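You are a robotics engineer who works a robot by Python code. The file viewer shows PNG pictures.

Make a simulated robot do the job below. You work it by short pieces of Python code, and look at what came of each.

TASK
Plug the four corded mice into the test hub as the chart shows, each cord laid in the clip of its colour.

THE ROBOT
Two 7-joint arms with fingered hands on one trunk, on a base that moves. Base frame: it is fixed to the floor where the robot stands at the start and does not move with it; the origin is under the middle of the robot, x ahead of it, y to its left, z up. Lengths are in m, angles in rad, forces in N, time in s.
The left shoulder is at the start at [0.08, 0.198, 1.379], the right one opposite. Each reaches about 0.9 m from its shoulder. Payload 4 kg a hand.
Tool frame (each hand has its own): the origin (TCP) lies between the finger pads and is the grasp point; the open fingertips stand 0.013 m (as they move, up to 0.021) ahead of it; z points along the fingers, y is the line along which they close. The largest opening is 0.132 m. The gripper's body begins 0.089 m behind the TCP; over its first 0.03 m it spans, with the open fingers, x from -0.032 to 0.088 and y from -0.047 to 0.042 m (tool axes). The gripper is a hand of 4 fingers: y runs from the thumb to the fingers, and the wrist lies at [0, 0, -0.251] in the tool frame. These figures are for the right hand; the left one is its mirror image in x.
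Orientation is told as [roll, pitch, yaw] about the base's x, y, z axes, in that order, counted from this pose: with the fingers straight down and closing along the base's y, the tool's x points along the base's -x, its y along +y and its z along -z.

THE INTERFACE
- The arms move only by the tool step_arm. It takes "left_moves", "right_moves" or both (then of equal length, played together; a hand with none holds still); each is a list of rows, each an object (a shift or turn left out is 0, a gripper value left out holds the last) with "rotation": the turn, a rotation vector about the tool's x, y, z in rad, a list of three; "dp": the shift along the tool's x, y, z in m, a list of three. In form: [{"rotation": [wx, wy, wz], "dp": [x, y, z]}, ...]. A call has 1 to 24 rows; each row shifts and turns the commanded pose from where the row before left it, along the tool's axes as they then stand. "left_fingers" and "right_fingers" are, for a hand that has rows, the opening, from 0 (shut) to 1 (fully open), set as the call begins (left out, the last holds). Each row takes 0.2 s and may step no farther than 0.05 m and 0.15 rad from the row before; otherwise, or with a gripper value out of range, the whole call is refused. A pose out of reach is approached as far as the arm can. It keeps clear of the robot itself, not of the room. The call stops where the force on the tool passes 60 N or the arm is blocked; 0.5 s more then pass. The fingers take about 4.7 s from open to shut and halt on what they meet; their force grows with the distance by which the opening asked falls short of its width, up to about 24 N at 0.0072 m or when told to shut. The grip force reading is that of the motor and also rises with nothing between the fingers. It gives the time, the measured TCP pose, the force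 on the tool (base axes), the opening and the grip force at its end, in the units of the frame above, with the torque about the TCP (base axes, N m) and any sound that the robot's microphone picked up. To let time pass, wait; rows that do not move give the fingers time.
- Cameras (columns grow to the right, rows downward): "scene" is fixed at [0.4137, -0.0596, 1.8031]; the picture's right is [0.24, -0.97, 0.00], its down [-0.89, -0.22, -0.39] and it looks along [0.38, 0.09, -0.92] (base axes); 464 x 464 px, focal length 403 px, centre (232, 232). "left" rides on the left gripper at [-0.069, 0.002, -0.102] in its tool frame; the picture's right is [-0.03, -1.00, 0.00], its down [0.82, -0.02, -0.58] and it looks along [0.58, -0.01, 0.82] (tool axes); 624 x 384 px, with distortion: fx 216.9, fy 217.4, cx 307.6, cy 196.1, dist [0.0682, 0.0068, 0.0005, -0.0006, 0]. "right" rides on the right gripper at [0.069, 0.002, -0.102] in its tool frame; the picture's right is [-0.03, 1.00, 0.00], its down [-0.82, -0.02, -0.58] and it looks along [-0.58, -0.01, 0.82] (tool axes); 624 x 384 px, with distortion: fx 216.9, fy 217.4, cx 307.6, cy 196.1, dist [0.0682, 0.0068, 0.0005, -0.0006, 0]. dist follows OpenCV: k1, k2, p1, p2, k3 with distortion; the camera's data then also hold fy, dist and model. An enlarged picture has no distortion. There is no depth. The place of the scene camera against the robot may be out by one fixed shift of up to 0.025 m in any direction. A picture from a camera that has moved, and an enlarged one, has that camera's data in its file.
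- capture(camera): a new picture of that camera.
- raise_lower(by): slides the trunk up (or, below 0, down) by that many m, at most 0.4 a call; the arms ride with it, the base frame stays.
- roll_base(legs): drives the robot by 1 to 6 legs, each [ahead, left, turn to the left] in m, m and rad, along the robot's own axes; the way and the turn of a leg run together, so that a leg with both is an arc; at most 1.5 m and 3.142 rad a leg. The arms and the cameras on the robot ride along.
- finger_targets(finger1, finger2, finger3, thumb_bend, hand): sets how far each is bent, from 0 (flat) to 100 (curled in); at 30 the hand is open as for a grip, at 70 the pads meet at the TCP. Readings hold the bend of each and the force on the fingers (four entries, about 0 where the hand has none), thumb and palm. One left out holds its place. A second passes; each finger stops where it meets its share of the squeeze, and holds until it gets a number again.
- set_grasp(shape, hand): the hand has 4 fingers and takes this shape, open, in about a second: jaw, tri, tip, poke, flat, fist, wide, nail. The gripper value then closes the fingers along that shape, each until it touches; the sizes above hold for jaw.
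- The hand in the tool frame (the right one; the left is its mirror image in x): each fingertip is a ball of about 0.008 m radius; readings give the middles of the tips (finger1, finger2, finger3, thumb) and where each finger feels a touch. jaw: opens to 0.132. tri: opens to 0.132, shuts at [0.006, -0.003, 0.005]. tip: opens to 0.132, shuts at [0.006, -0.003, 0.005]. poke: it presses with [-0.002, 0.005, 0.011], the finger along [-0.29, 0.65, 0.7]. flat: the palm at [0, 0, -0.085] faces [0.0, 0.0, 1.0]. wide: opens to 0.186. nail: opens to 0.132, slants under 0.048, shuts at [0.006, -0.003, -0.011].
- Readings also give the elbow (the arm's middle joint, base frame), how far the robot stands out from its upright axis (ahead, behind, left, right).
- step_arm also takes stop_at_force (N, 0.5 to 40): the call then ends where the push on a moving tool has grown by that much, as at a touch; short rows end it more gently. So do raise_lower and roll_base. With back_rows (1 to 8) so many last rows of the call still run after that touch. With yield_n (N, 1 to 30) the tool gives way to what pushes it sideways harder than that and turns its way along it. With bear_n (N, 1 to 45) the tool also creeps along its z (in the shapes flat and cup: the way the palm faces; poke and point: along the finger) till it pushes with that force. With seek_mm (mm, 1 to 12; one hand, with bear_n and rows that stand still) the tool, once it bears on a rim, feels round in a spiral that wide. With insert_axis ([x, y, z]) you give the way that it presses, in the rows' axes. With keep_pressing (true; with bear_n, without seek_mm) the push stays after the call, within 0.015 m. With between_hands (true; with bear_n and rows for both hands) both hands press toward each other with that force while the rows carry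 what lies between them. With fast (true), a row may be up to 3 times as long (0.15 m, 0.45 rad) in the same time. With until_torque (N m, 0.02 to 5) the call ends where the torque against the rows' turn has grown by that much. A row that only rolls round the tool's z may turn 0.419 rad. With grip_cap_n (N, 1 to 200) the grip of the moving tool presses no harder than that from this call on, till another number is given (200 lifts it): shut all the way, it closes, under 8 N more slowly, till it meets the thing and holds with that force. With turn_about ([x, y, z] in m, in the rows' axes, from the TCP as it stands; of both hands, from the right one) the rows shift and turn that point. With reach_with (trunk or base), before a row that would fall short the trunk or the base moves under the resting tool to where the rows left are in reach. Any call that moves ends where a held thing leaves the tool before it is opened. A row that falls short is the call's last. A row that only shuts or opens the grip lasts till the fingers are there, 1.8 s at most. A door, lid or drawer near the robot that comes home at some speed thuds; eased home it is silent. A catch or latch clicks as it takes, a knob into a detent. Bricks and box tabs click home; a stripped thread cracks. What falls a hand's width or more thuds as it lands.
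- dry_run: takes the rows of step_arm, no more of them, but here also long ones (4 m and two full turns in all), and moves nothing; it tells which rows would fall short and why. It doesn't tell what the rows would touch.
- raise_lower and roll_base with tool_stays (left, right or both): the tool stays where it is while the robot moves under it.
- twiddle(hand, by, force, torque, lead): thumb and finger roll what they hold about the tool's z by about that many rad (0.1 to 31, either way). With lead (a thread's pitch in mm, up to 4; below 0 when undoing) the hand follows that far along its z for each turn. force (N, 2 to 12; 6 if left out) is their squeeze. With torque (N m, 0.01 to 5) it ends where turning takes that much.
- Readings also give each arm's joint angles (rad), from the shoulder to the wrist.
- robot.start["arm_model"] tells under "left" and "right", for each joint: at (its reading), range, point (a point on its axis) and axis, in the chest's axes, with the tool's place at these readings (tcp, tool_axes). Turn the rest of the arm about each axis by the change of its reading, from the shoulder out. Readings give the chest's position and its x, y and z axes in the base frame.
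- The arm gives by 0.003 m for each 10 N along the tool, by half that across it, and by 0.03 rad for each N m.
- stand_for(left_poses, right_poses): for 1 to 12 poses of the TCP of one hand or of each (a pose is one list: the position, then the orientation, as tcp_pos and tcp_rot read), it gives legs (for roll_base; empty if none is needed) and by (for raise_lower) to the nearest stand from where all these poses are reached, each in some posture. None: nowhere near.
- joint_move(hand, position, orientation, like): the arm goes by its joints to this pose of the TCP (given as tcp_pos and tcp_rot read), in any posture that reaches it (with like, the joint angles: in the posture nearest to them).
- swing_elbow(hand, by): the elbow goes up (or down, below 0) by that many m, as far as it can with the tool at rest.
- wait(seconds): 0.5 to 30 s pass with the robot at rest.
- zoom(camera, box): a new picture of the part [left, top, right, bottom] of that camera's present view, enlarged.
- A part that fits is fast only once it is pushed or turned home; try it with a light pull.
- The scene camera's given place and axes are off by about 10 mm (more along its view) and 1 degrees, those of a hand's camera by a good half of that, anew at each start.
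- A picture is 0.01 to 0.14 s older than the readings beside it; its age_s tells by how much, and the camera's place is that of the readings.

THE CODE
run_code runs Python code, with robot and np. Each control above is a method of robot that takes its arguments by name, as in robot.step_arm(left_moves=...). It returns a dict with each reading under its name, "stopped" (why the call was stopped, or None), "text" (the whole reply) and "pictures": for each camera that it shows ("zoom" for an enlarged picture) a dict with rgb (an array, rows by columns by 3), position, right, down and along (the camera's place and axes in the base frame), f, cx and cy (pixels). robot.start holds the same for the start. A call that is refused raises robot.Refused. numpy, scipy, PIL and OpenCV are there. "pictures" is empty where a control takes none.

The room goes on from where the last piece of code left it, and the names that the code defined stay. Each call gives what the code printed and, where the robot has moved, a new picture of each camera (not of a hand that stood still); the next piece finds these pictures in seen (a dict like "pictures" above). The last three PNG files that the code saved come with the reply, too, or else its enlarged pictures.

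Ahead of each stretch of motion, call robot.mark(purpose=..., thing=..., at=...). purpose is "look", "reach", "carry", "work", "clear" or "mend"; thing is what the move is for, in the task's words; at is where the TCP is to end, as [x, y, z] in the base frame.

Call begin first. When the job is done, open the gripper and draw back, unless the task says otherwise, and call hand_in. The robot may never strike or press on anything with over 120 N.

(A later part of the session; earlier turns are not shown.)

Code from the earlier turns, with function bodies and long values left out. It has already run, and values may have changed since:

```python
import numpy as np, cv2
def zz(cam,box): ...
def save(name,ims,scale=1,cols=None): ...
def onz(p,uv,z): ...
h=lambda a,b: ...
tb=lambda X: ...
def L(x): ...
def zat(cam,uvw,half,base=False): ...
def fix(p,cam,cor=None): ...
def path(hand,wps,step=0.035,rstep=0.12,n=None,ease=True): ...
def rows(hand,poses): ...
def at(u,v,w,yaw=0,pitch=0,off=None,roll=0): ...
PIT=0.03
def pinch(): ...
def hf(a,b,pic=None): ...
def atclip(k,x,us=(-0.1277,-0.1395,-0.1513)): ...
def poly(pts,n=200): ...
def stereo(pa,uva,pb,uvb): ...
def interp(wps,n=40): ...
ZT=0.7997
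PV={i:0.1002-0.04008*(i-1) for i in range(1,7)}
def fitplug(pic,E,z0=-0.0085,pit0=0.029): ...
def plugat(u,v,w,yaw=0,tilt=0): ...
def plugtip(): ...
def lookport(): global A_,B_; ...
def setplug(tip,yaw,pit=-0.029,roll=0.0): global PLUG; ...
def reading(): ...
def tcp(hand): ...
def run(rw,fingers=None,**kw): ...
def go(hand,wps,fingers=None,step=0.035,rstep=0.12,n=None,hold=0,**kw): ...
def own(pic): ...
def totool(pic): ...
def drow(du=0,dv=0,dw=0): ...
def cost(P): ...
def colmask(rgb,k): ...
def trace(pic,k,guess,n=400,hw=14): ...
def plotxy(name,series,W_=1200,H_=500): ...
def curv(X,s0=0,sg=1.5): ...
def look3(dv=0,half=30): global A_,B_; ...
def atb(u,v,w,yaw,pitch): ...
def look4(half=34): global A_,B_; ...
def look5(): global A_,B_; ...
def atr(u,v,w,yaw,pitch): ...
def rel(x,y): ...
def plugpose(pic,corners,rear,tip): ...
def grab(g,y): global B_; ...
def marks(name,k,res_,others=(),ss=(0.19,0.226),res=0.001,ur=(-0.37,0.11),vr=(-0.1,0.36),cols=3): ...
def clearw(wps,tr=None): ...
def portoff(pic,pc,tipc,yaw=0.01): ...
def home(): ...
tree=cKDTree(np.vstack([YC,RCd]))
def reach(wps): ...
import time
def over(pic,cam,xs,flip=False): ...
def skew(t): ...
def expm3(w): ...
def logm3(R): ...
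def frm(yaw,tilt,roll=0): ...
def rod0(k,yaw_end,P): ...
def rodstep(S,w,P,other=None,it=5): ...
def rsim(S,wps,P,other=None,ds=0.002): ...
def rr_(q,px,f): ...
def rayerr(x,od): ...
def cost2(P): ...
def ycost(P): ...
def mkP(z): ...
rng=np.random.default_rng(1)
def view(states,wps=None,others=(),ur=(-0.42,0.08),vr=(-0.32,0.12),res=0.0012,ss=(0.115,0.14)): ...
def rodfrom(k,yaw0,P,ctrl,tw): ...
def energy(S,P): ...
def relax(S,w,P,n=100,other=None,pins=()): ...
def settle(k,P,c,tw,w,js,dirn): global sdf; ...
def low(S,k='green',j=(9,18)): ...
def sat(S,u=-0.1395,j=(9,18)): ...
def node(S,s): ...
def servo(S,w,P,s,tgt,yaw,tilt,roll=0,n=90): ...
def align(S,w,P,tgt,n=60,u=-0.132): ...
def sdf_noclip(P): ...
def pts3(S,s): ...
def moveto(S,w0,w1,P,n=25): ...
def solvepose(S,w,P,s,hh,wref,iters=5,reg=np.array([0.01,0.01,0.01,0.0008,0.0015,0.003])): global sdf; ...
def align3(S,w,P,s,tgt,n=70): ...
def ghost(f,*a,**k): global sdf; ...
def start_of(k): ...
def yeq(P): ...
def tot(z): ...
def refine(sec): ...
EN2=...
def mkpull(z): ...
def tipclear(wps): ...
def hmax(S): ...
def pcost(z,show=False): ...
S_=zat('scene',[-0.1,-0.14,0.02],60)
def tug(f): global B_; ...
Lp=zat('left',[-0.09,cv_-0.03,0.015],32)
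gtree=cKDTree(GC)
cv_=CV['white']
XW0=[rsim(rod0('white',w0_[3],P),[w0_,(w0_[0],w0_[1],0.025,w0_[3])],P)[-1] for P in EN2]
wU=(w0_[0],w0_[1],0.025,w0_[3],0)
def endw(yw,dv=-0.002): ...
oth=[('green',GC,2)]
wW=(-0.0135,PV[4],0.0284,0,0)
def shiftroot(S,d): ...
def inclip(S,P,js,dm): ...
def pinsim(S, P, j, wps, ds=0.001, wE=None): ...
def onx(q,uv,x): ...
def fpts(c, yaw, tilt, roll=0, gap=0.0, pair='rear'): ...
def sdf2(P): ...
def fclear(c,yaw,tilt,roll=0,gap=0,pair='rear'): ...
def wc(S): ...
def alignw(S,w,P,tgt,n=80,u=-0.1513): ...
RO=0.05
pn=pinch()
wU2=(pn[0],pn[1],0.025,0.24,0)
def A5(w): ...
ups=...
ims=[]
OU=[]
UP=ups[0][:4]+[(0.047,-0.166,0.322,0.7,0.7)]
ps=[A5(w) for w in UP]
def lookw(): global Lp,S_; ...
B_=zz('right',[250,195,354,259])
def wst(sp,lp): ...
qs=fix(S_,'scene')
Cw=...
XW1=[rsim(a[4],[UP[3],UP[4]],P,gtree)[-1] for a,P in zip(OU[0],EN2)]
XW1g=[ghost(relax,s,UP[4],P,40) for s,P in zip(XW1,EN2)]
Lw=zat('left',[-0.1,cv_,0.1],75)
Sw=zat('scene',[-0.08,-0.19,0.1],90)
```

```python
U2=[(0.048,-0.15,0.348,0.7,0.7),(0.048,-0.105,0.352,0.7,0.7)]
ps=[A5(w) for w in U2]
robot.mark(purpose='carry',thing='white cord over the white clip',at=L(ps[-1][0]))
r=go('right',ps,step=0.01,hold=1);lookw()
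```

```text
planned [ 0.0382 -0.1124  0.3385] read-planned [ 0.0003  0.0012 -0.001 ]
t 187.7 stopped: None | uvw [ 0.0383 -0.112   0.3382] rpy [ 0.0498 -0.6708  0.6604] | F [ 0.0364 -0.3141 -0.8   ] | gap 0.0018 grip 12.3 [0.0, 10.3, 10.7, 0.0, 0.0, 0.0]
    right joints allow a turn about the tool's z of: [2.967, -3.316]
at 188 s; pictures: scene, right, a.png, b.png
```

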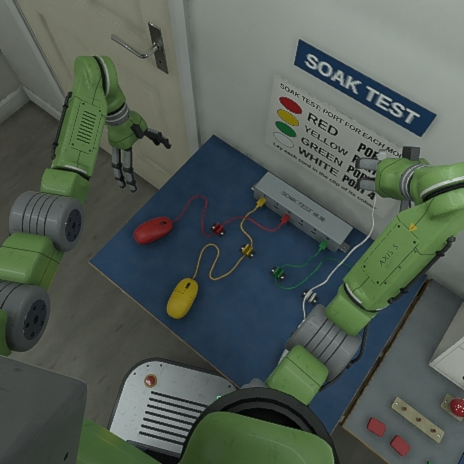

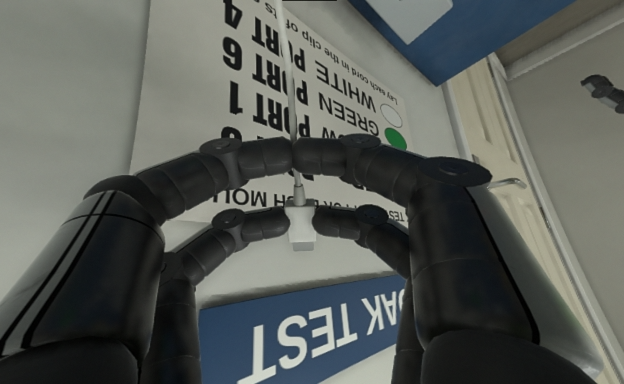

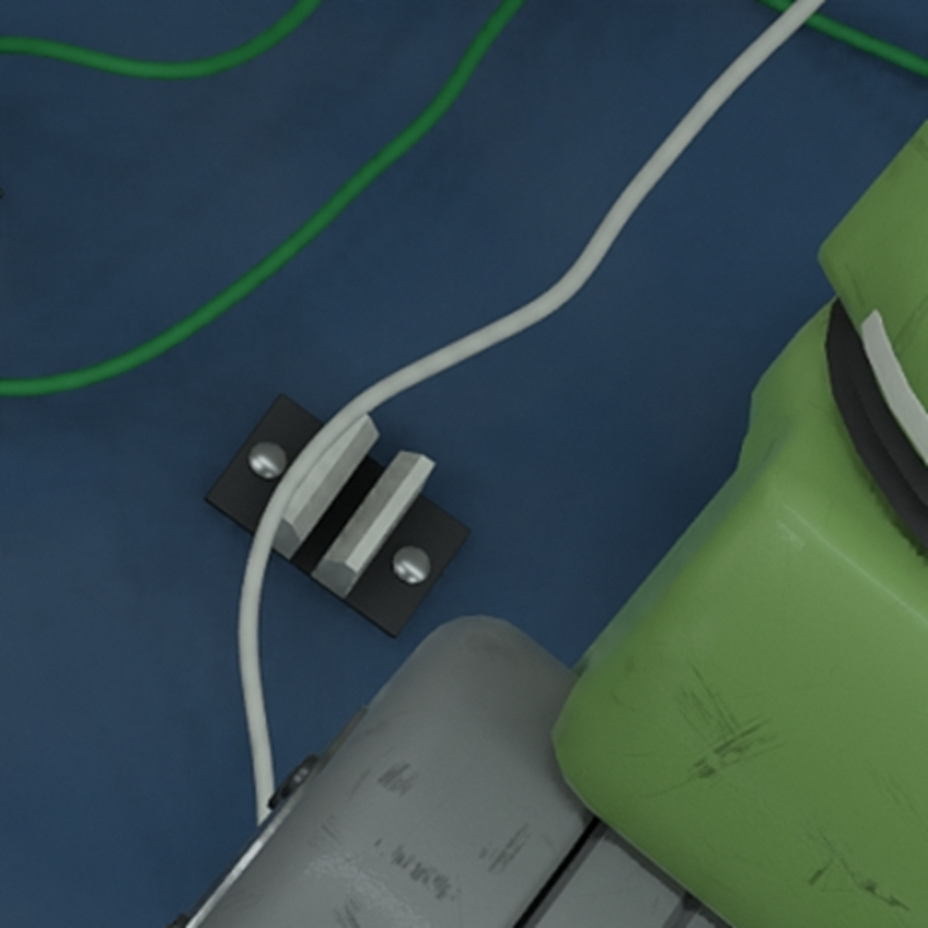

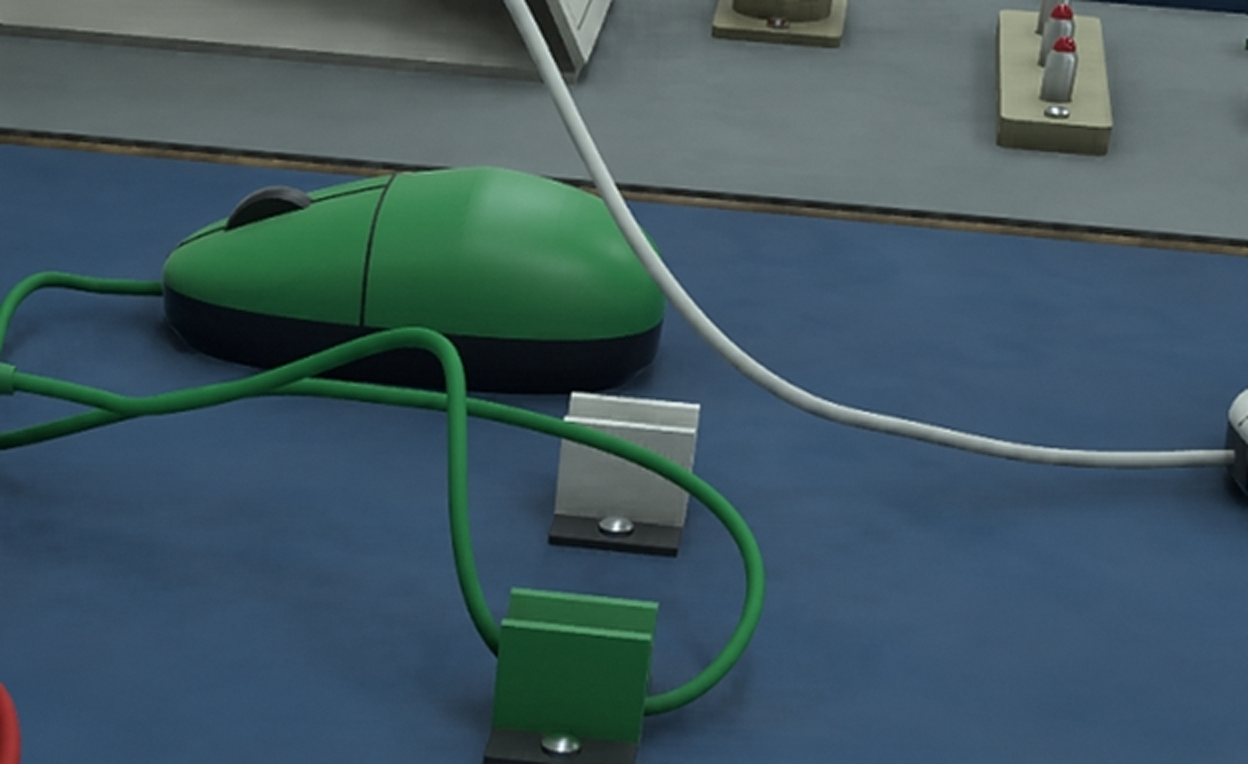

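```python
Cw=wst([(265,815),(257,730),(248,650),(253,580),(275,510),(305,462),(345,418),(400,381),(470,347),(540,309),(580,272),(625,205),(700,115),(810,5)],[(1230,457),(1120,459),(1020,452),(920,431),(830,411),(770,380),(715,337),(665,280),(620,210),(580,130),(545,60),(515,3)]);print(atclip('white',Cw));print(Cw[::2].round(4))
XW2=[relax(rsim(s,[UP[4]]+U2,P,gtree)[-1],U2[-1],P,30) for s,P in zip(XW1,EN2)];print([wc(s) for s in XW2])
for d in([0,-0.02,-0.018,0,0],[0,-0.03,-0.018,0,0],[0,-0.03,-0.024,0,0],[0,-0.03,-0.04,0,0],[0,-0.04,-0.018,0,0]):
    print(d,np.array([np.array(wc(ghost(moveto,s,U2[-1],np.array(U2[-1])+d,P)))-wc(s) for s,P in zip(XW2,EN2)]).mean(0).round(1).tolist())
```

```text
[(1.1, 65.2), (8.0, 51.7), (9.5, 40.7)]
[[-0.1951 -0.1683  0.017 ]
 [-0.1865 -0.1605  0.0201]
 [-0.1784 -0.1523  0.0237]
 [-0.1694 -0.1455  0.0285]
 [-0.1594 -0.141   0.0347]
 [-0.1491 -0.1397  0.0423]
 [-0.1395 -0.1413  0.0516]
 [-0.1309 -0.1459  0.0608]
 [-0.1233 -0.1515  0.0707]
 [-0.1155 -0.1561  0.0807]
 [-0.1062 -0.1575  0.0891]
 [-0.0954 -0.1569  0.0938]
 [-0.0846 -0.1576  0.0984]
 [-0.0739 -0.1593  0.1031]
 [-0.0634 -0.1612  0.1079]]
[[(3.3, 64.4), (6.5, 51.3), (6.4, 40.0)], [(1.1, 60.8), (3.7, 47.2), (3.2, 35.8)], [(3.9, 61.9), (6.5, 48.4), (6.2, 37.1)], [(7.2, 56.4), (8.9, 43.2), (8.0, 32.3)]]
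[0, -0.02, -0.018, 0, 0] [[-1.6, -20.6], [-2.0, -17.9], [-2.4, -15.0]]
[0, -0.03, -0.018, 0, 0] [[-4.1, -21.2], [-4.3, -18.3], [-4.6, -15.1]]
[0, -0.03, -0.024, 0, 0] [[-3.1, -26.5], [-3.6, -22.8], [-4.0, -18.9]]
[0, -0.03, -0.04, 0, 0] [[-0.8, -38.0], [-1.6, -32.5], [-1.9, -27.1]]
[0, -0.04, -0.018, 0, 0] [[-6.6, -21.5], [-6.6, -18.5], [-6.7, -15.1]]
at 188 s; pictures: none, as the robot has not moved
```

```python
U3=[(0.05,-0.147,0.331,0.7,0.7)]
ps=[A5(w) for w in U3]
robot.mark(purpose='carry',thing='white cord into the white clip',at=L(ps[-1][0]))
r=go('right',ps,step=0.009,hold=1);lookw()
```

```text
planned [ 0.0402 -0.1544  0.3175] read-planned [-0.0004  0.0007  0.0005]
t 189.6 stopped: None | uvw [ 0.0401 -0.1542  0.3176] rpy [ 0.0501 -0.6705  0.66  ] | F [ 0.7129 -0.1083  0.    ] | gap 0.0018 grip 12.7 [0.0, 10.4, 10.7, 0.0, 0.0, 0.0]
    right joints allow a turn about the tool's z of: [2.967, -3.142]
at 190 s; pictures: scene, right, a.png, b.png
```

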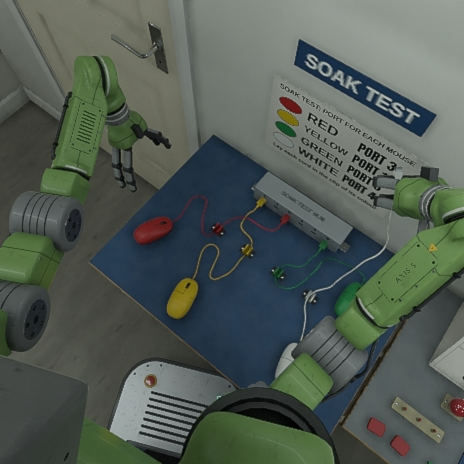

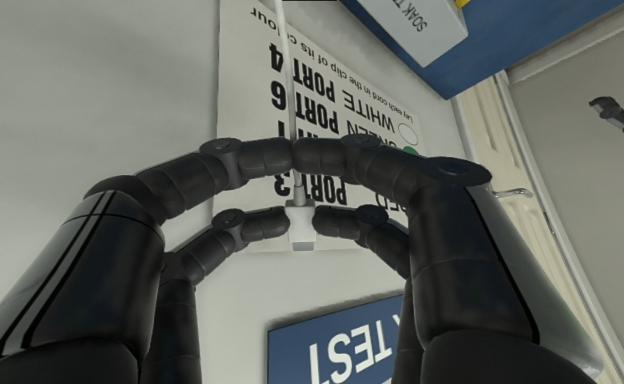

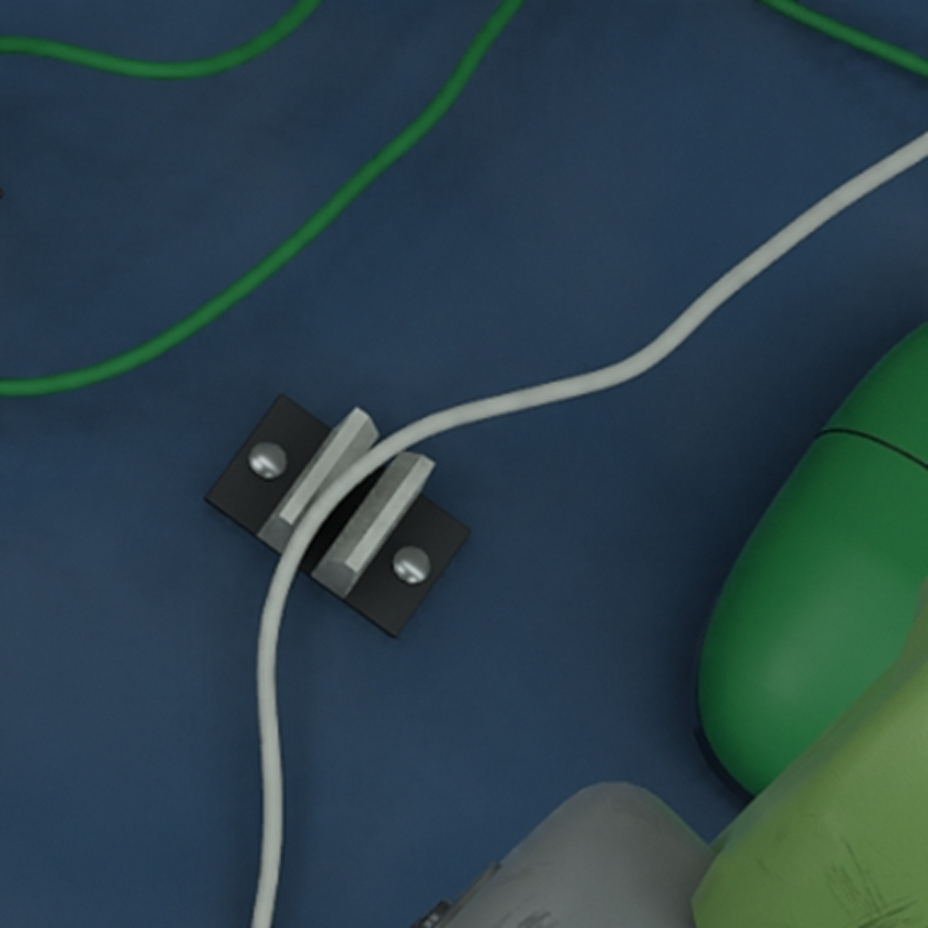

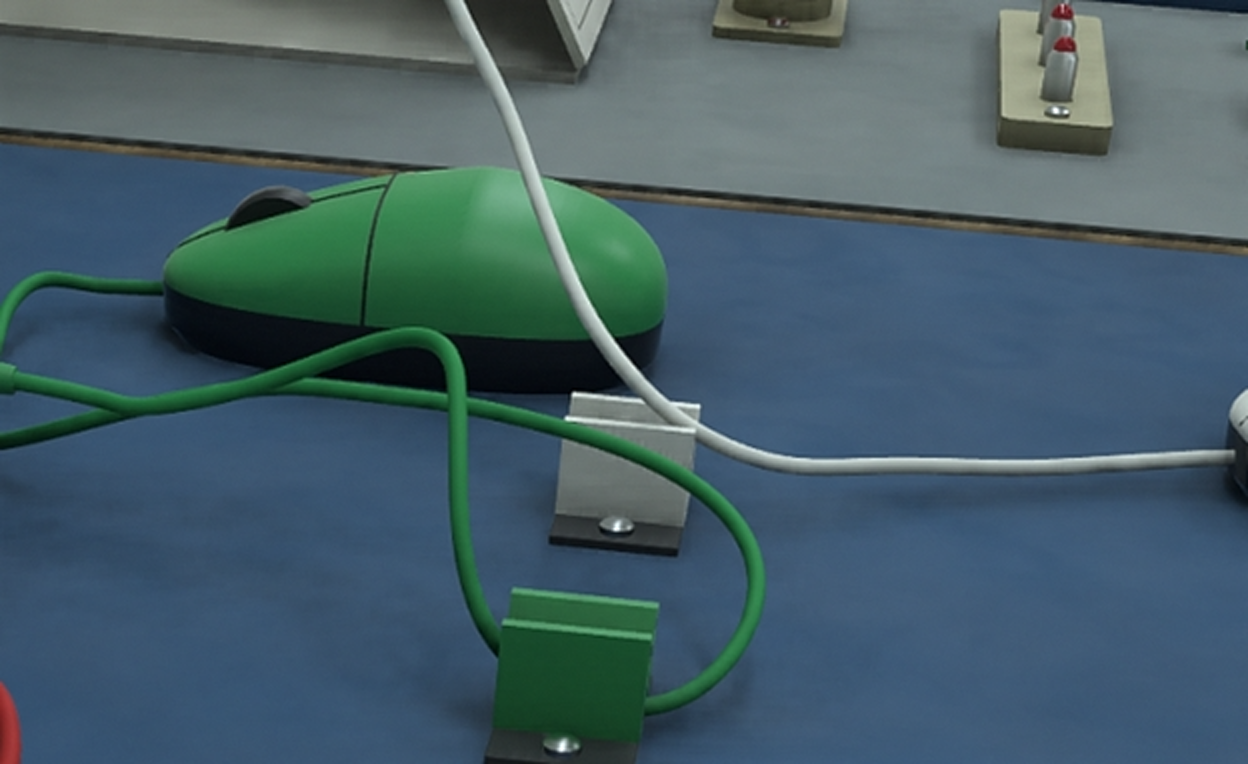

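```python
Cw=wst([(262,925),(272,820),(268,720),(269,635),(288,565),(320,512),(365,465),(420,430),(500,405),(580,386),(640,362),(700,310),(790,235),(920,145)],[(1230,457),(1120,463),(1020,468),(920,465),(830,466),(770,460),(715,440),(665,408),(620,362),(580,300),(548,220),(520,140),(490,70),(455,3)]);print(atclip('white',Cw))
XW3=[]
for s,P in zip(XW2,EN2):
    S,w=alignw(rsim(s,[U2[-1],np.array(U3[0])+[0,0.012,0.003,0,0]],P)[-1],np.array(U3[0])+[0,0.012,0.003,0,0],P,(1.5,18.5),n=90);XW3.append((S,w));print(w.round(3),wc(S))
def mkdn(z): return [(0.05,z[0],0.312,0.7,0.7),(z[1],z[2],z[3],z[4],0.65),(z[5],z[6],z[7],z[8],0.45),(z[9],z[10],z[11],z[12],0.25)]
def dcost(z,show=False):
    e=[]
    for i in(0,1,3):
        S,w=XW3[i];off=np.r_[w[:3]-U3[0][:3],0,0];W=[np.array(a)+off*k for a,k in zip(mkdn(z),(1,1,0.5,0))]
        o=rsim(S,[w]+W+[(-0.03,-0.022,0.075,0.7,0.1)],EN2[i],gtree,ds=0.0025);c=wc(o[-1]);e.append(np.mean([a[1] for a in c])+(20 if abs(c[1][0])>3 else 0) if len(c)==3 else 40)
        if show: print([wc(s) for s in (o[0],o[1],o[-1])])
    return np.mean(e)+20*interp([U3[0]]+mkdn(z)+[(-0.03,-0.022,0.075,0.7,0.1)])[1]
z0=np.array([-0.16,0.05,-0.16,0.28,0.7,0.05,-0.08,0.21,0.8,0.03,0.0,0.13,0.9]);sg=np.array([0.006,0.015,0.015,0.01,0.15,0.015,0.025,0.02,0.2,0.02,0.025,0.015,0.2])
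PP=[(dcost(z0,True),z0)];t0=time.time()
while time.time()-t0<200:
    z=PP[int(rng.random()**2*min(4,len(PP)))][1]+sg*rng.normal(size=13)*(rng.random(13)<0.5);z[[1,5,9]]=np.minimum(z[[1,5,9]],[0.052,0.048,0.04]);z[11]=max(z[11],0.095)
    PP.append((dcost(z),z));PP.sort(key=lambda a:a[0])
for c,z in PP[:3]: print(c,z.round(3));dcost(z,True)
```

```text
[(-4.5, 38.4), (1.6, 27.5), (2.7, 20.4)]
[ 0.05  -0.144  0.322  0.7    0.7    0.   ] [(-0.6, 34.8), (2.0, 25.7), (1.5, 18.6)]
[ 0.05  -0.126  0.326  0.7    0.7    0.   ] [(0.6, 35.7), (2.5, 26.0), (1.5, 18.6)]
[ 0.05  -0.138  0.328  0.7    0.7    0.   ] [(0.1, 35.8), (2.3, 26.1), (1.5, 18.5)]
[ 0.05  -0.138  0.336  0.7    0.7    0.   ] [(0.9, 36.5), (2.5, 26.2), (1.5, 18.5)]
[[(-2.4, 26.6), (0.4, 19.4), (0.2, 13.9)], [(-3.7, 23.5), (-0.1, 18.4), (0.4, 14.1)], [(-1.4, 15.3), (1.0, 15.7), (0.8, 15.1)]]
[[(-1.4, 27.7), (0.9, 20.0), (0.4, 14.1)], [(-2.9, 24.6), (0.3, 19.0), (0.6, 14.3)], [(-1.8, 15.9), (0.9, 16.0), (0.9, 15.3)]]
[[(-1.4, 27.5), (0.6, 19.6), (0.1, 13.5)], [(-2.9, 23.9), (-0.0, 18.5), (0.4, 13.8)], [(-0.8, 14.6), (0.9, 15.4), (0.7, 14.9)]]
10.170855054029467 [-0.169  0.023 -0.128  0.289  0.32  -0.006  0.036  0.305  0.212 -0.029  0.029  0.095  1.005]
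[[(-3.5, 21.9), (-0.8, 14.8), (-1.2, 9.8)], [(-2.7, 18.7), (0.2, 12.9), (0.0, 8.6)], [(-0.8, -0.8), (0.7, -0.4), (-0.5, 0.1)]]
[[(-2.4, 22.1), (-0.3, 14.6), (-1.1, 9.4)], [(-1.9, 17.1), (0.4, 10.6), (-0.1, 6.0)], [(-0.9, -0.6), (0.8, -0.4), (-0.4, 0.1)]]
[[(-2.2, 20.9), (-0.5, 13.3), (-1.3, 7.8)], [(-1.4, 16.4), (0.5, 9.9), (-0.2, 5.3)], [(-0.8, -0.6), (0.7, -0.1), (-0.1, 0.4)]]
10.176523638016379 [-0.169  0.049 -0.128  0.3    0.32  -0.013  0.013  0.308  0.212 -0.029  0.017  0.098  1.005]
[[(-3.5, 21.9), (-0.8, 14.8), (-1.2, 9.8)], [(-1.8, 16.9), (0.4, 10.8), (-0.2, 6.6)], [(-0.9, 0.3), (0.8, 0.7), (-0.4, 0.9)]]
[[(-2.4, 22.1), (-0.3, 14.6), (-1.1, 9.4)], [(-1.0, 16.0), (0.5, 9.4), (-0.5, 5.0)], [(-0.9, -0.1), (0.7, 0.2), (-0.4, 0.6)]]
[[(-2.5, 20.9), (-0.7, 13.2), (-1.5, 7.7)], [(-0.4, 10.9), (0.6, 5.5), (-0.7, 2.3)], [(-0.8, 0.1), (0.7, 0.5), (-0.3, 0.7)]]
10.27107441083724 [-0.179  0.049 -0.126  0.3    0.317 -0.003 -0.001  0.308  0.212 -0.035  0.018  0.098  0.733]
[[(-4.7, 26.1), (-1.5, 18.9), (-1.6, 13.5)], [(-1.7, 16.8), (0.4, 10.8), (-0.2, 6.5)], [(-0.9, 0.3), (0.8, 0.7), (-0.4, 0.9)]]
[[(-3.4, 24.3), (-1.0, 16.8), (-1.5, 11.4)], [(-1.0, 15.9), (0.5, 9.4), (-0.5, 5.0)], [(-0.9, -0.1), (0.8, 0.3), (-0.4, 0.6)]]
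[[(-3.0, 22.3), (-0.9, 14.6), (-1.4, 9.0)], [(-0.6, 11.3), (0.6, 5.9), (-0.5, 2.5)], [(-0.8, 0.3), (0.7, 0.5), (-0.2, 0.7)]]
at 190 s; pictures: none, as the robot has not moved
```

```python
U4=[(0.05,-0.163,0.323,0.68,0.7),(0.05,-0.169,0.31,0.65,0.7)]
ps=[A5(w) for w in U4]
robot.mark(purpose='carry',thing='white cord into the white clip',at=L(ps[-1][0]))
r=go('right',ps,step=0.006,hold=1);lookw()
```

```text
planned [ 0.0399 -0.1759  0.2965] read-planned [ 0.0007 -0.0005 -0.    ]
t 191.5 stopped: None | uvw [ 0.0401 -0.176   0.2965] rpy [ 0.0513 -0.6699  0.6088] | F [-0.2353 -0.4412 -0.7   ] | gap 0.0018 grip 13.4 [0.1, 10.4, 10.7, 0.1, 0.0, 0.0]
    right joints allow a turn about the tool's z of: [2.967, -3.142]
at 192 s; pictures: scene, right, a.png, b.png
```

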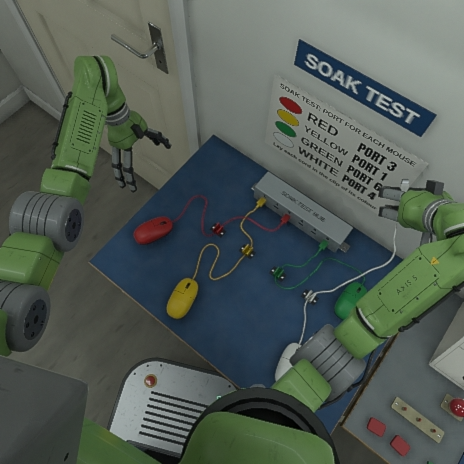

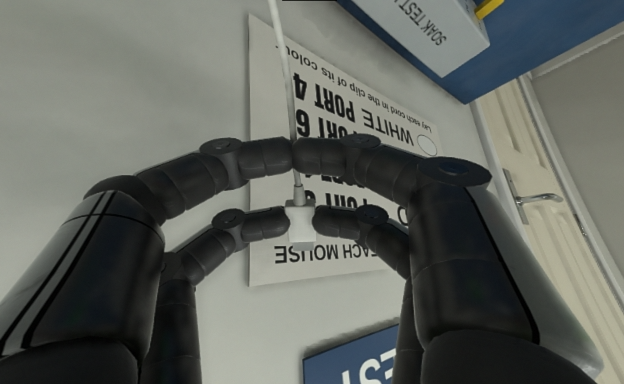

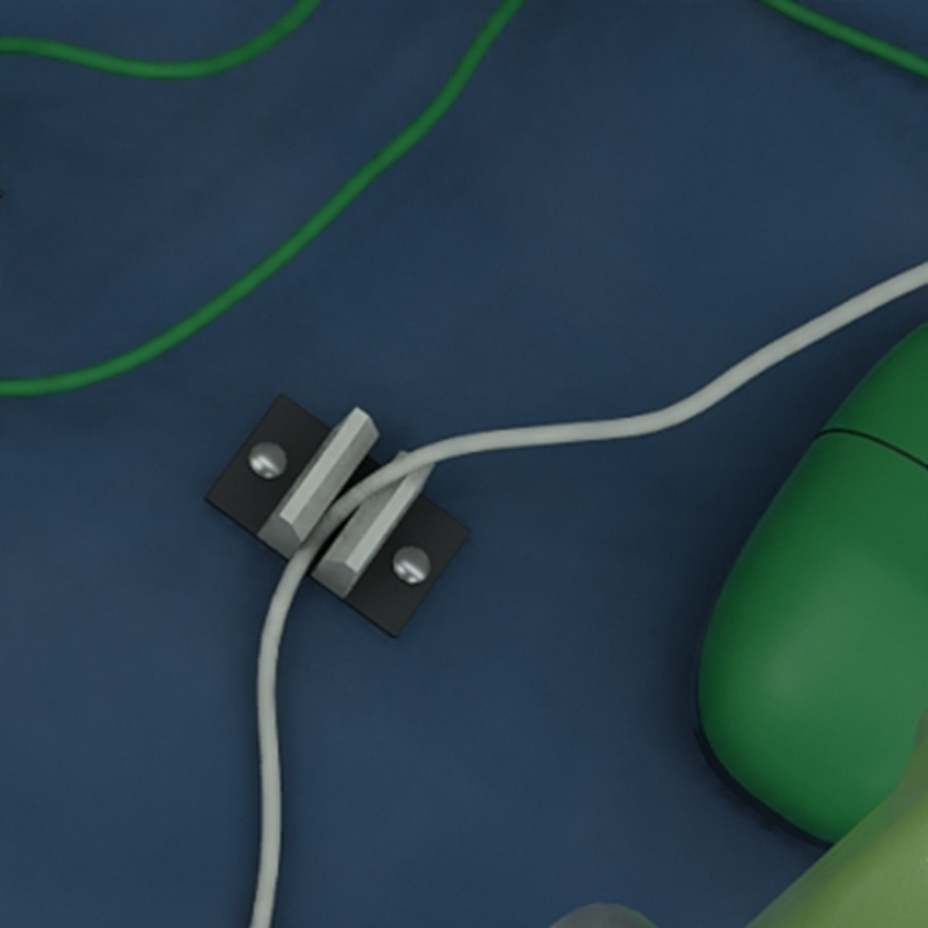

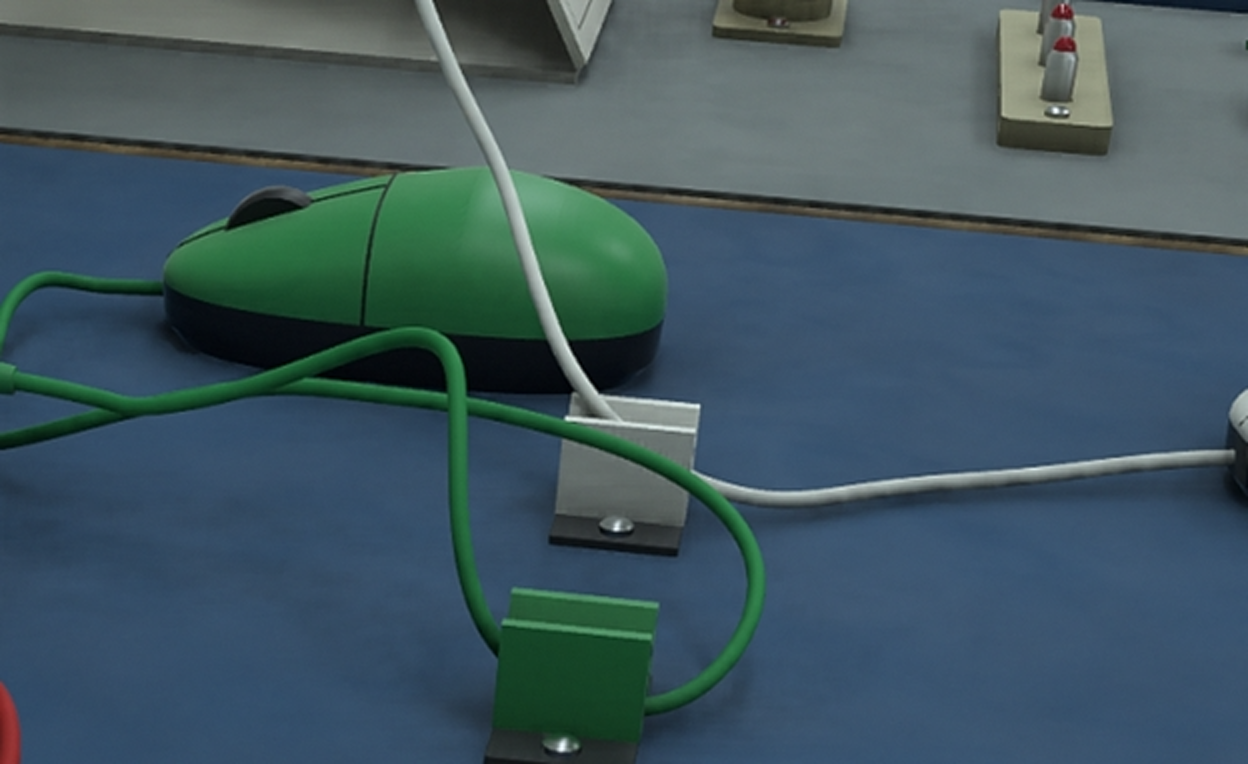

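```python
U5=[(0.046,-0.125,0.298,0.5,0.65),(0.02,-0.045,0.293,0.35,0.55)]
ps=[A5(w) for w in U5]
robot.mark(purpose='carry',thing='white cord into the white clip',at=L(ps[-1][0]))
r=go('right',ps,step=0.014,hold=1);lookw()
```

```text
planned [ 0.0065 -0.0492  0.2815] read-planned [-0.     -0.0007  0.0002]
t 194.2 stopped: None | uvw [ 0.0065 -0.0494  0.2815] rpy [ 0.0504 -0.519   0.3093] | F [ 0.3141  0.0364 -0.2   ] | gap 0.0017 grip 12.6 [0.0, 10.4, 10.9, 0.0, 0.1, 0.0]
    right joints allow a turn about the tool's z of: [2.618, -3.84]
at 194 s; pictures: scene, right, a.png, b.png
```

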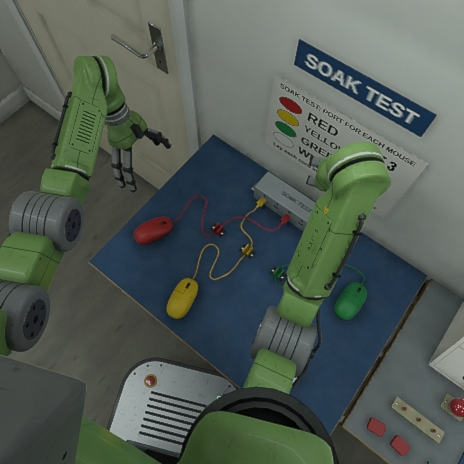

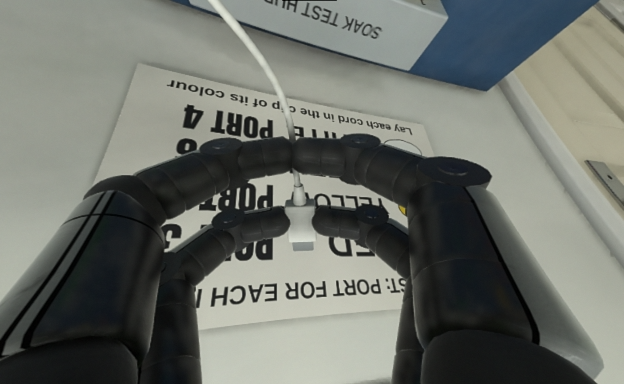

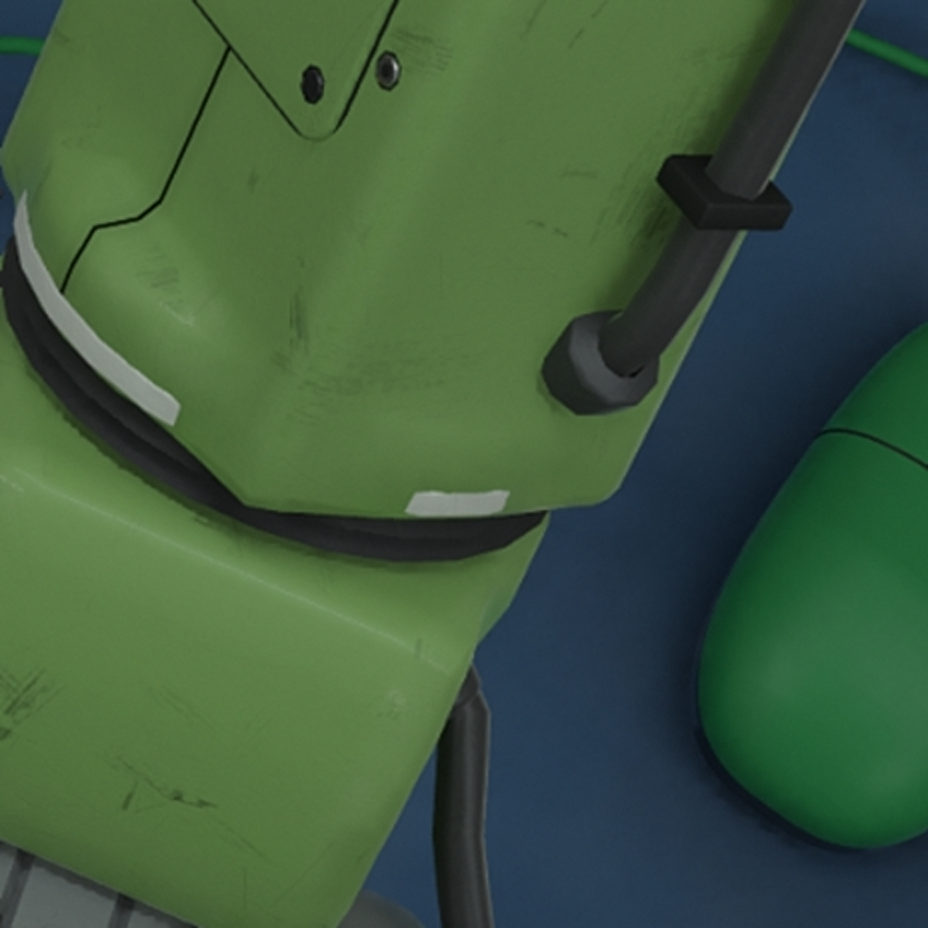

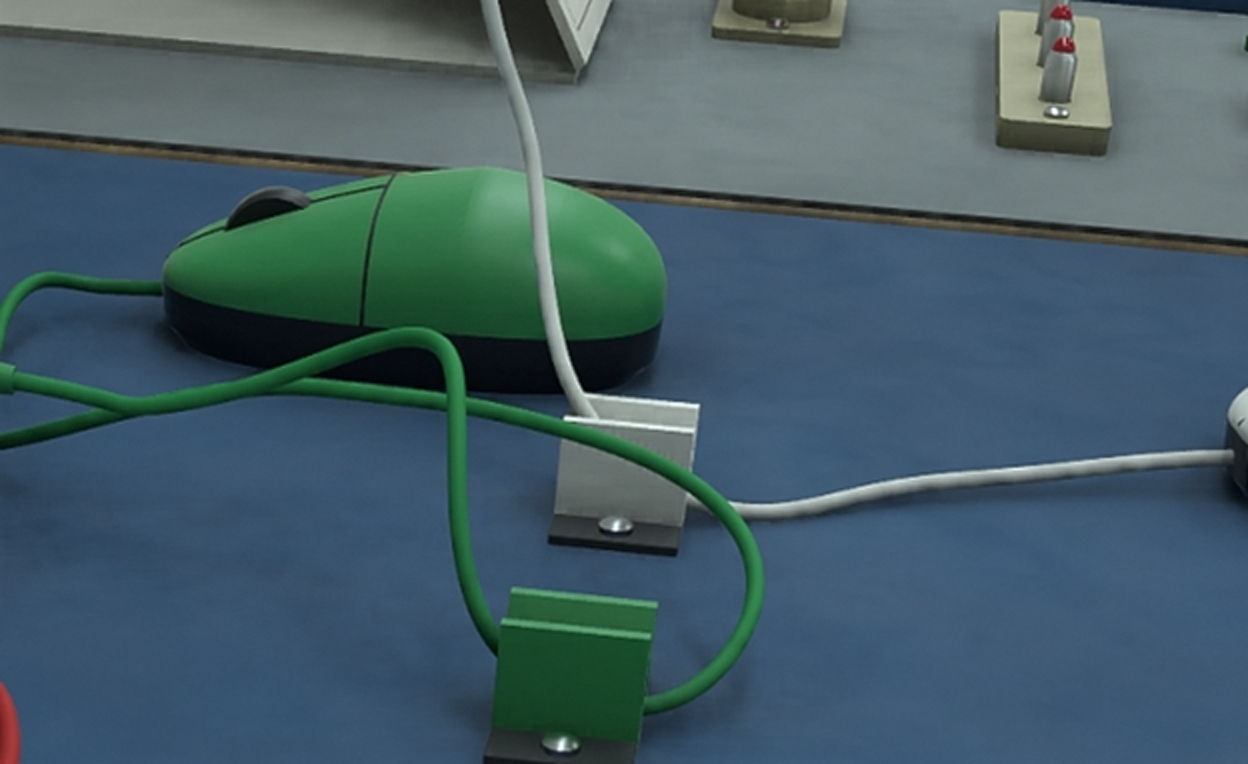

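```python
XW5=[]
for (S,w),P in zip(XW3,EN2):
    off=np.r_[w[:3]-U3[0][:3],0,0];XW5.append(rsim(S,[w]+[np.array(a)+off*k for a,k in zip(U4+U5,(1,1,0.7,0))],P,gtree)[-1])
print([wc(s) for s in XW5])
finW=[(-0.042,-0.017,0.045,0.3,0.05),(-0.03,PV[4],0.0284,0,0),wW]
dn=[[(0.0,0.01,0.28,0.3,0.5),(-0.005,0.03,0.2,0.6,0.4),(-0.03,0.02,0.1,0.9,0.2)],
[(0.015,0.01,0.26,0.4,0.5),(0.025,0.04,0.18,0.7,0.35),(-0.02,0.02,0.095,0.8,0.15)],
[(0.02,-0.02,0.25,0.4,0.5),(0.02,-0.005,0.17,0.6,0.35),(-0.025,-0.01,0.09,0.6,0.15)],
[(0.0,0.02,0.27,0.5,0.5),(-0.01,0.07,0.18,0.9,0.35),(-0.04,0.04,0.095,1.0,0.15)]]
ims=[];OD=[]
for c in dn:
    oo=[rsim(S,[U5[-1]]+c+finW,P,gtree) for S,P in zip(XW5,EN2)];OD.append(oo)
    for i in(0,1,2,-1): print('  ',i,[wc(a[i]) for a in oo])
    for i in(1,2,3,-1): ims.append(view([a[i] for a in oo],None,oth,ur=(-0.2,0.08),vr=(-0.28,0.06),ss=(0.2,0.35)))
    print(reach(c),clearw([U5[-1]]+c+finW[:-1],tree))
save('c.png',ims,cols=4)
Lw=zat('left',[-0.1,cv_,0.1],75);save('b.png',[over(Lw,'left',[s['x'] for s in XW5],True)])
```

```text
[[(-0.2, 13.5), (0.7, 7.0), (-0.7, 3.1)], [(-0.0, 15.1), (0.7, 8.1), (-0.8, 3.7)], [(0.0, 9.8), (0.7, 4.1), (-0.8, 0.9)], [(0.2, 8.2), (0.7, 3.3), (-0.8, 0.6)]]
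   0 [[(0.6, 13.6), (0.7, 6.6), (-1.0, 2.5)], [(0.7, 15.3), (0.7, 7.7), (-1.1, 3.2)], [(0.6, 9.2), (0.7, 3.2), (-0.9, 0.2)], [(0.7, 8.5), (0.7, 2.7), (-0.9, -0.1)]]
   1 [[(-0.4, 2.8), (0.7, 2.1), (-0.7, 1.6)], [(-0.3, 4.3), (0.7, 2.1), (-0.8, 0.9)], [(-0.4, 1.2), (0.7, 1.0), (-0.6, 0.9)], [(0.5, 1.8), (0.7, 2.1), (-0.7, 2.0)]]
   2 [[(-0.8, 1.2), (0.8, 1.6), (-0.3, 1.8)], [(-0.9, 1.6), (0.7, 1.1), (-0.5, 0.9)], [(-0.9, 0.6), (0.8, 1.2), (-0.3, 1.4)], [(0.5, 1.6), (0.8, 2.1), (-0.5, 2.1)]]
   -1 [[(-1.0, 1.4), (0.8, 1.1), (-0.3, 1.1)], [(-1.1, 1.7), (0.8, 1.0), (-0.4, 0.8)], [(-1.1, 0.7), (0.8, 1.2), (-0.1, 1.4)], [(-0.9, 1.2), (0.7, 0.7), (-0.1, 0.5)]]
[0.0, 0.0, 0.0] (array([0.0045, 0.    ]), array([59, 59]))
   0 [[(0.5, 12.1), (0.8, 6.6), (-1.0, 3.1)], [(0.6, 14.3), (0.7, 7.8), (-1.2, 3.8)], [(0.5, 7.4), (0.8, 2.8), (-0.8, 0.4)], [(0.6, 7.1), (0.7, 2.9), (-0.9, 0.7)]]
   1 [[(0.0, 6.7), (0.7, 5.6), (-0.8, 4.5)], [(0.1, 4.6), (0.7, 2.9), (-1.0, 1.9)], [(-0.0, 2.3), (0.7, 1.7), (-0.7, 1.3)], [(0.5, 2.9), (0.7, 2.2), (-0.6, 1.6)]]
   2 [[(-0.9, 3.0), (0.7, 2.4), (-0.3, 1.9)], [(-0.9, 2.4), (0.7, 1.5), (-0.5, 1.1)], [(-0.8, 1.1), (0.7, 1.2), (-0.3, 1.2)], [(-0.8, 1.6), (0.6, 1.3), (-0.2, 1.0)]]
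   -1 [[(-1.0, 3.0), (0.8, 2.3), (-0.2, 1.9)], [(-1.0, 2.4), (0.8, 1.5), (-0.3, 1.1)], [(-1.1, 1.2), (0.8, 1.3), (-0.1, 1.3)], [(-0.9, 1.6), (0.7, 1.3), (-0.0, 1.1)]]
[0.0, 0.0, 0.0] (array([0.0045, 0.    ]), array([59, 59]))
   0 [[(-0.6, 8.5), (0.7, 4.6), (-0.5, 2.3)], [(-0.5, 10.1), (0.7, 5.4), (-0.7, 2.5)], [(-0.4, 5.4), (0.7, 2.0), (-0.6, 0.3)], [(-0.2, 4.7), (0.7, 2.0), (-0.7, 0.6)]]
   1 [[(-0.8, 4.4), (0.8, 4.4), (-0.3, 4.1)], [(-0.8, 5.3), (0.8, 4.1), (-0.4, 3.0)], [(-0.7, 1.6), (0.7, 1.7), (-0.4, 1.6)], [(-0.3, 1.5), (0.7, 1.6), (-0.5, 1.5)]]
   2 [[(-0.9, 4.5), (0.8, 4.5), (-0.2, 4.1)], [(-1.0, 4.7), (0.8, 4.0), (-0.2, 3.4)], [(-0.8, 1.6), (0.8, 1.7), (-0.3, 1.6)], [(-0.7, 1.5), (0.7, 1.6), (-0.3, 1.5)]]
   -1 [[(-1.1, 4.6), (0.8, 4.4), (-0.1, 4.1)], [(-1.1, 4.7), (0.8, 4.0), (-0.1, 3.4)], [(-1.1, 1.7), (0.8, 1.7), (-0.2, 1.7)], [(-0.9, 1.5), (0.7, 1.6), (-0.1, 1.6)]]
[0.0, 0.0, 0.0] (array([0.0045, 0.    ]), array([59, 59]))
   0 [[(0.6, 13.3), (0.7, 6.8), (-1.1, 2.9)], [(0.7, 15.0), (0.7, 7.9), (-1.2, 3.5)], [(0.6, 8.8), (0.8, 3.3), (-0.9, 0.4)], [(0.7, 8.2), (0.7, 3.0), (-0.9, 0.4)]]
   1 [[(0.7, 6.4), (0.7, 6.0), (-1.3, 5.2)], [(0.6, 7.0), (0.8, 5.0), (-1.2, 3.5)], [(0.7, 1.5), (0.7, 1.6), (-1.0, 1.5)], [(0.7, 3.7), (0.7, 3.2), (-0.8, 2.6)]]
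   2 [[(-0.5, 1.1), (0.7, 1.1), (-0.6, 1.2)], [(-0.6, 1.2), (0.6, 0.2), (-0.8, -0.1)], [(-0.9, 0.8), (0.7, 1.4), (-0.1, 1.6)], [(0.4, 1.3), (0.7, 1.2), (-0.6, 1.1)]]
   -1 [[(-0.9, 1.1), (0.7, 0.9), (-0.2, 0.9)], [(-0.8, 3.0), (0.6, 1.2), (-0.6, 0.4)], [(-1.0, 0.8), (0.7, 1.3), (-0.0, 1.6)], [(-0.8, 1.9), (0.6, 1.2), (-0.1, 0.8)]]
[0.0, 0.0, 0.0] (array([0.0045, 0.    ]), array([59, 59]))
at 194 s; pictures: c.png, b.png
```

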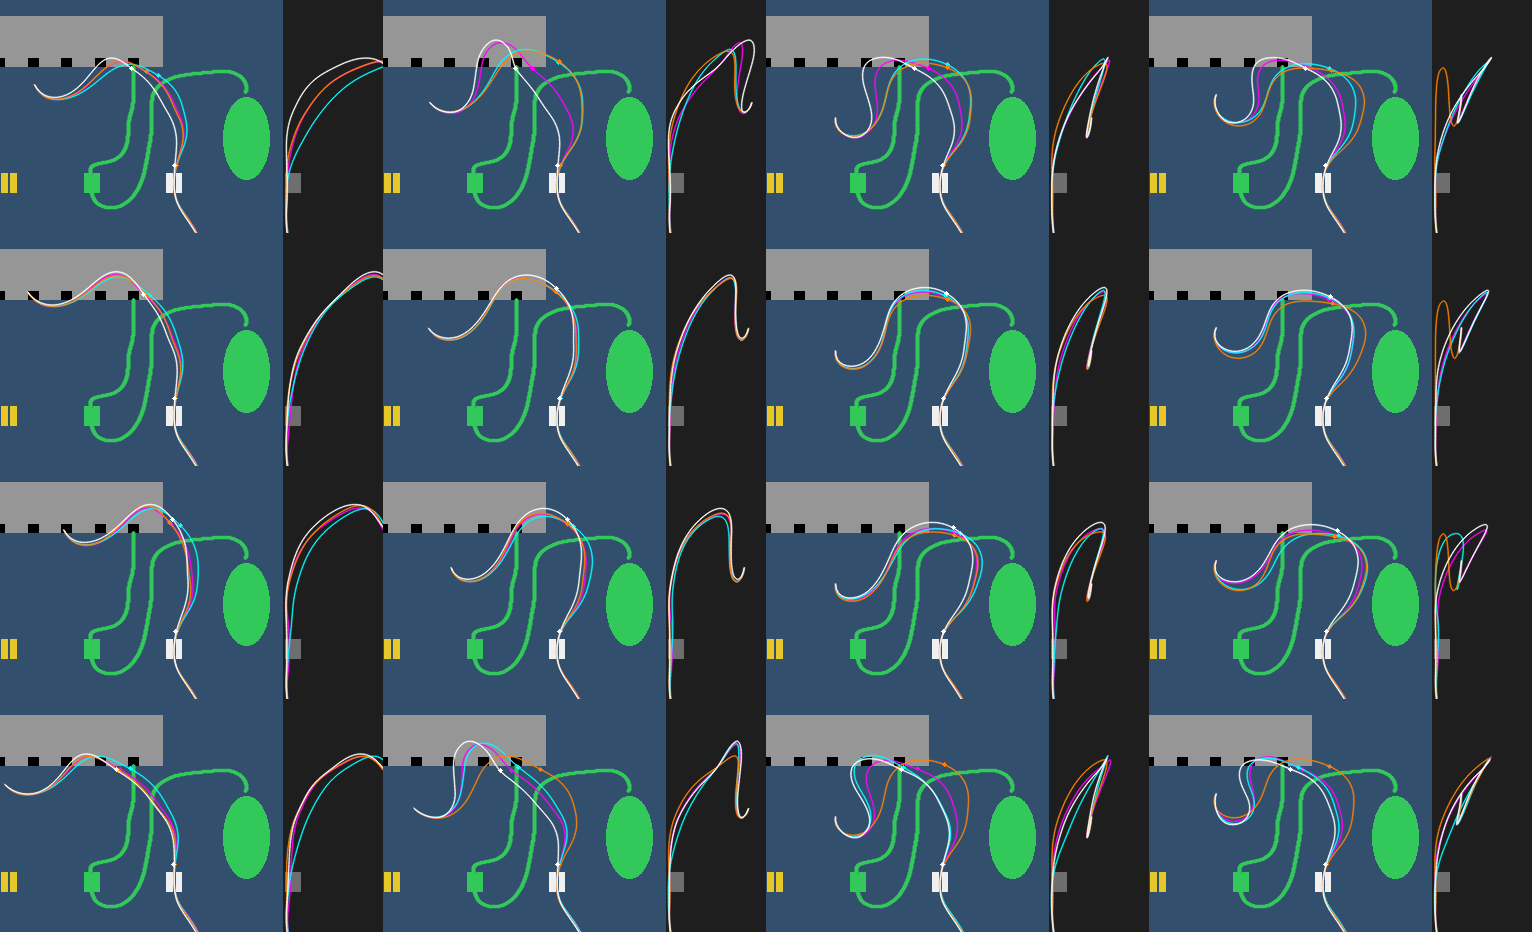

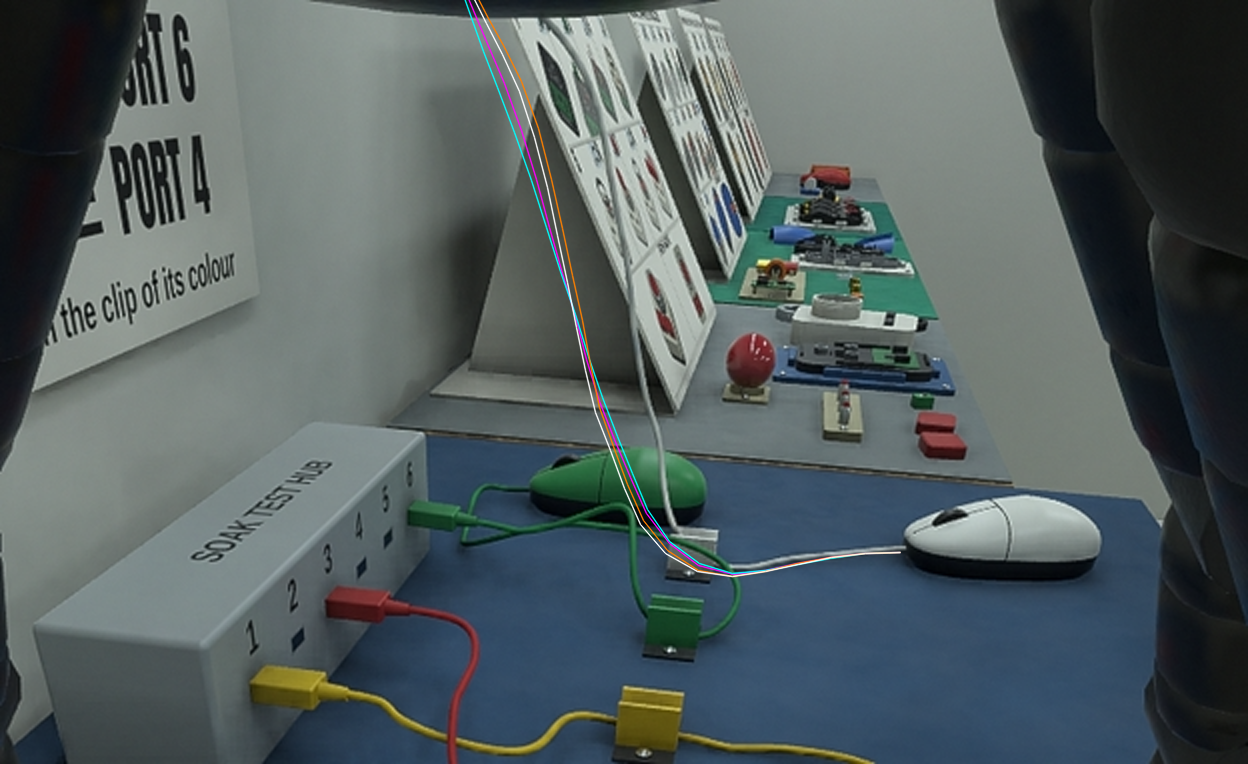

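```python
U6=[(0.036,-0.005,0.26,0.72,0.5),(0.033,0.05,0.195,0.93,0.35)]
oo=[rsim(S,[U5[-1]]+U6,P,gtree) for S,P in zip(XW5,EN2)];print([[wc(s) for s in a] for a in oo],clearw([U5[-1]]+U6),reach(U6));XW6=[a[-1] for a in oo]
ps=[A5(w) for w in U6]
robot.mark(purpose='carry',thing='white cord into the white clip',at=L(ps[-1][0]))
r=go('right',ps,step=0.014,rstep=0.07,hold=1);lookw()
Lw=zat('left',[-0.1,cv_,0.1],75);save('a.png',[over(Lw,'left',[s['x'] for s in XW6],True)])
```

```text
[[[(0.5, 12.1), (0.8, 6.9), (-1.0, 3.5)], [(0.7, 8.5), (0.7, 6.5), (-1.3, 4.8)]], [[(0.5, 13.7), (0.8, 7.9), (-1.2, 4.1)], [(0.6, 10.2), (0.8, 7.1), (-1.2, 4.7)]], [[(0.5, 8.5), (0.8, 4.0), (-0.8, 1.4)], [(0.6, 5.0), (0.8, 3.6), (-1.0, 2.4)]], [[(0.6, 7.3), (0.7, 3.3), (-0.9, 1.1)], [(0.7, 5.0), (0.7, 3.3), (-0.8, 2.1)]]] (array([0.0188, 1.    ]), array([55,  0])) [0.0, 0.0]
planned [0.0227 0.0375 0.1865] read-planned [0.0005 0.0008 0.0005]
t 197.3 stopped: None | uvw [0.0229 0.0378 0.1867] rpy [ 0.0507 -0.3192  0.8902] | F [ 0.0788 -0.4047 -0.2   ] | gap 0.0017 grip 12.6 [0.0, 10.4, 10.7, 0.0, 0.0, 0.0]
    right joints allow a turn about the tool's z of: [2.793, -3.316]
at 197 s; pictures: scene, right, b.png, a.png
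```

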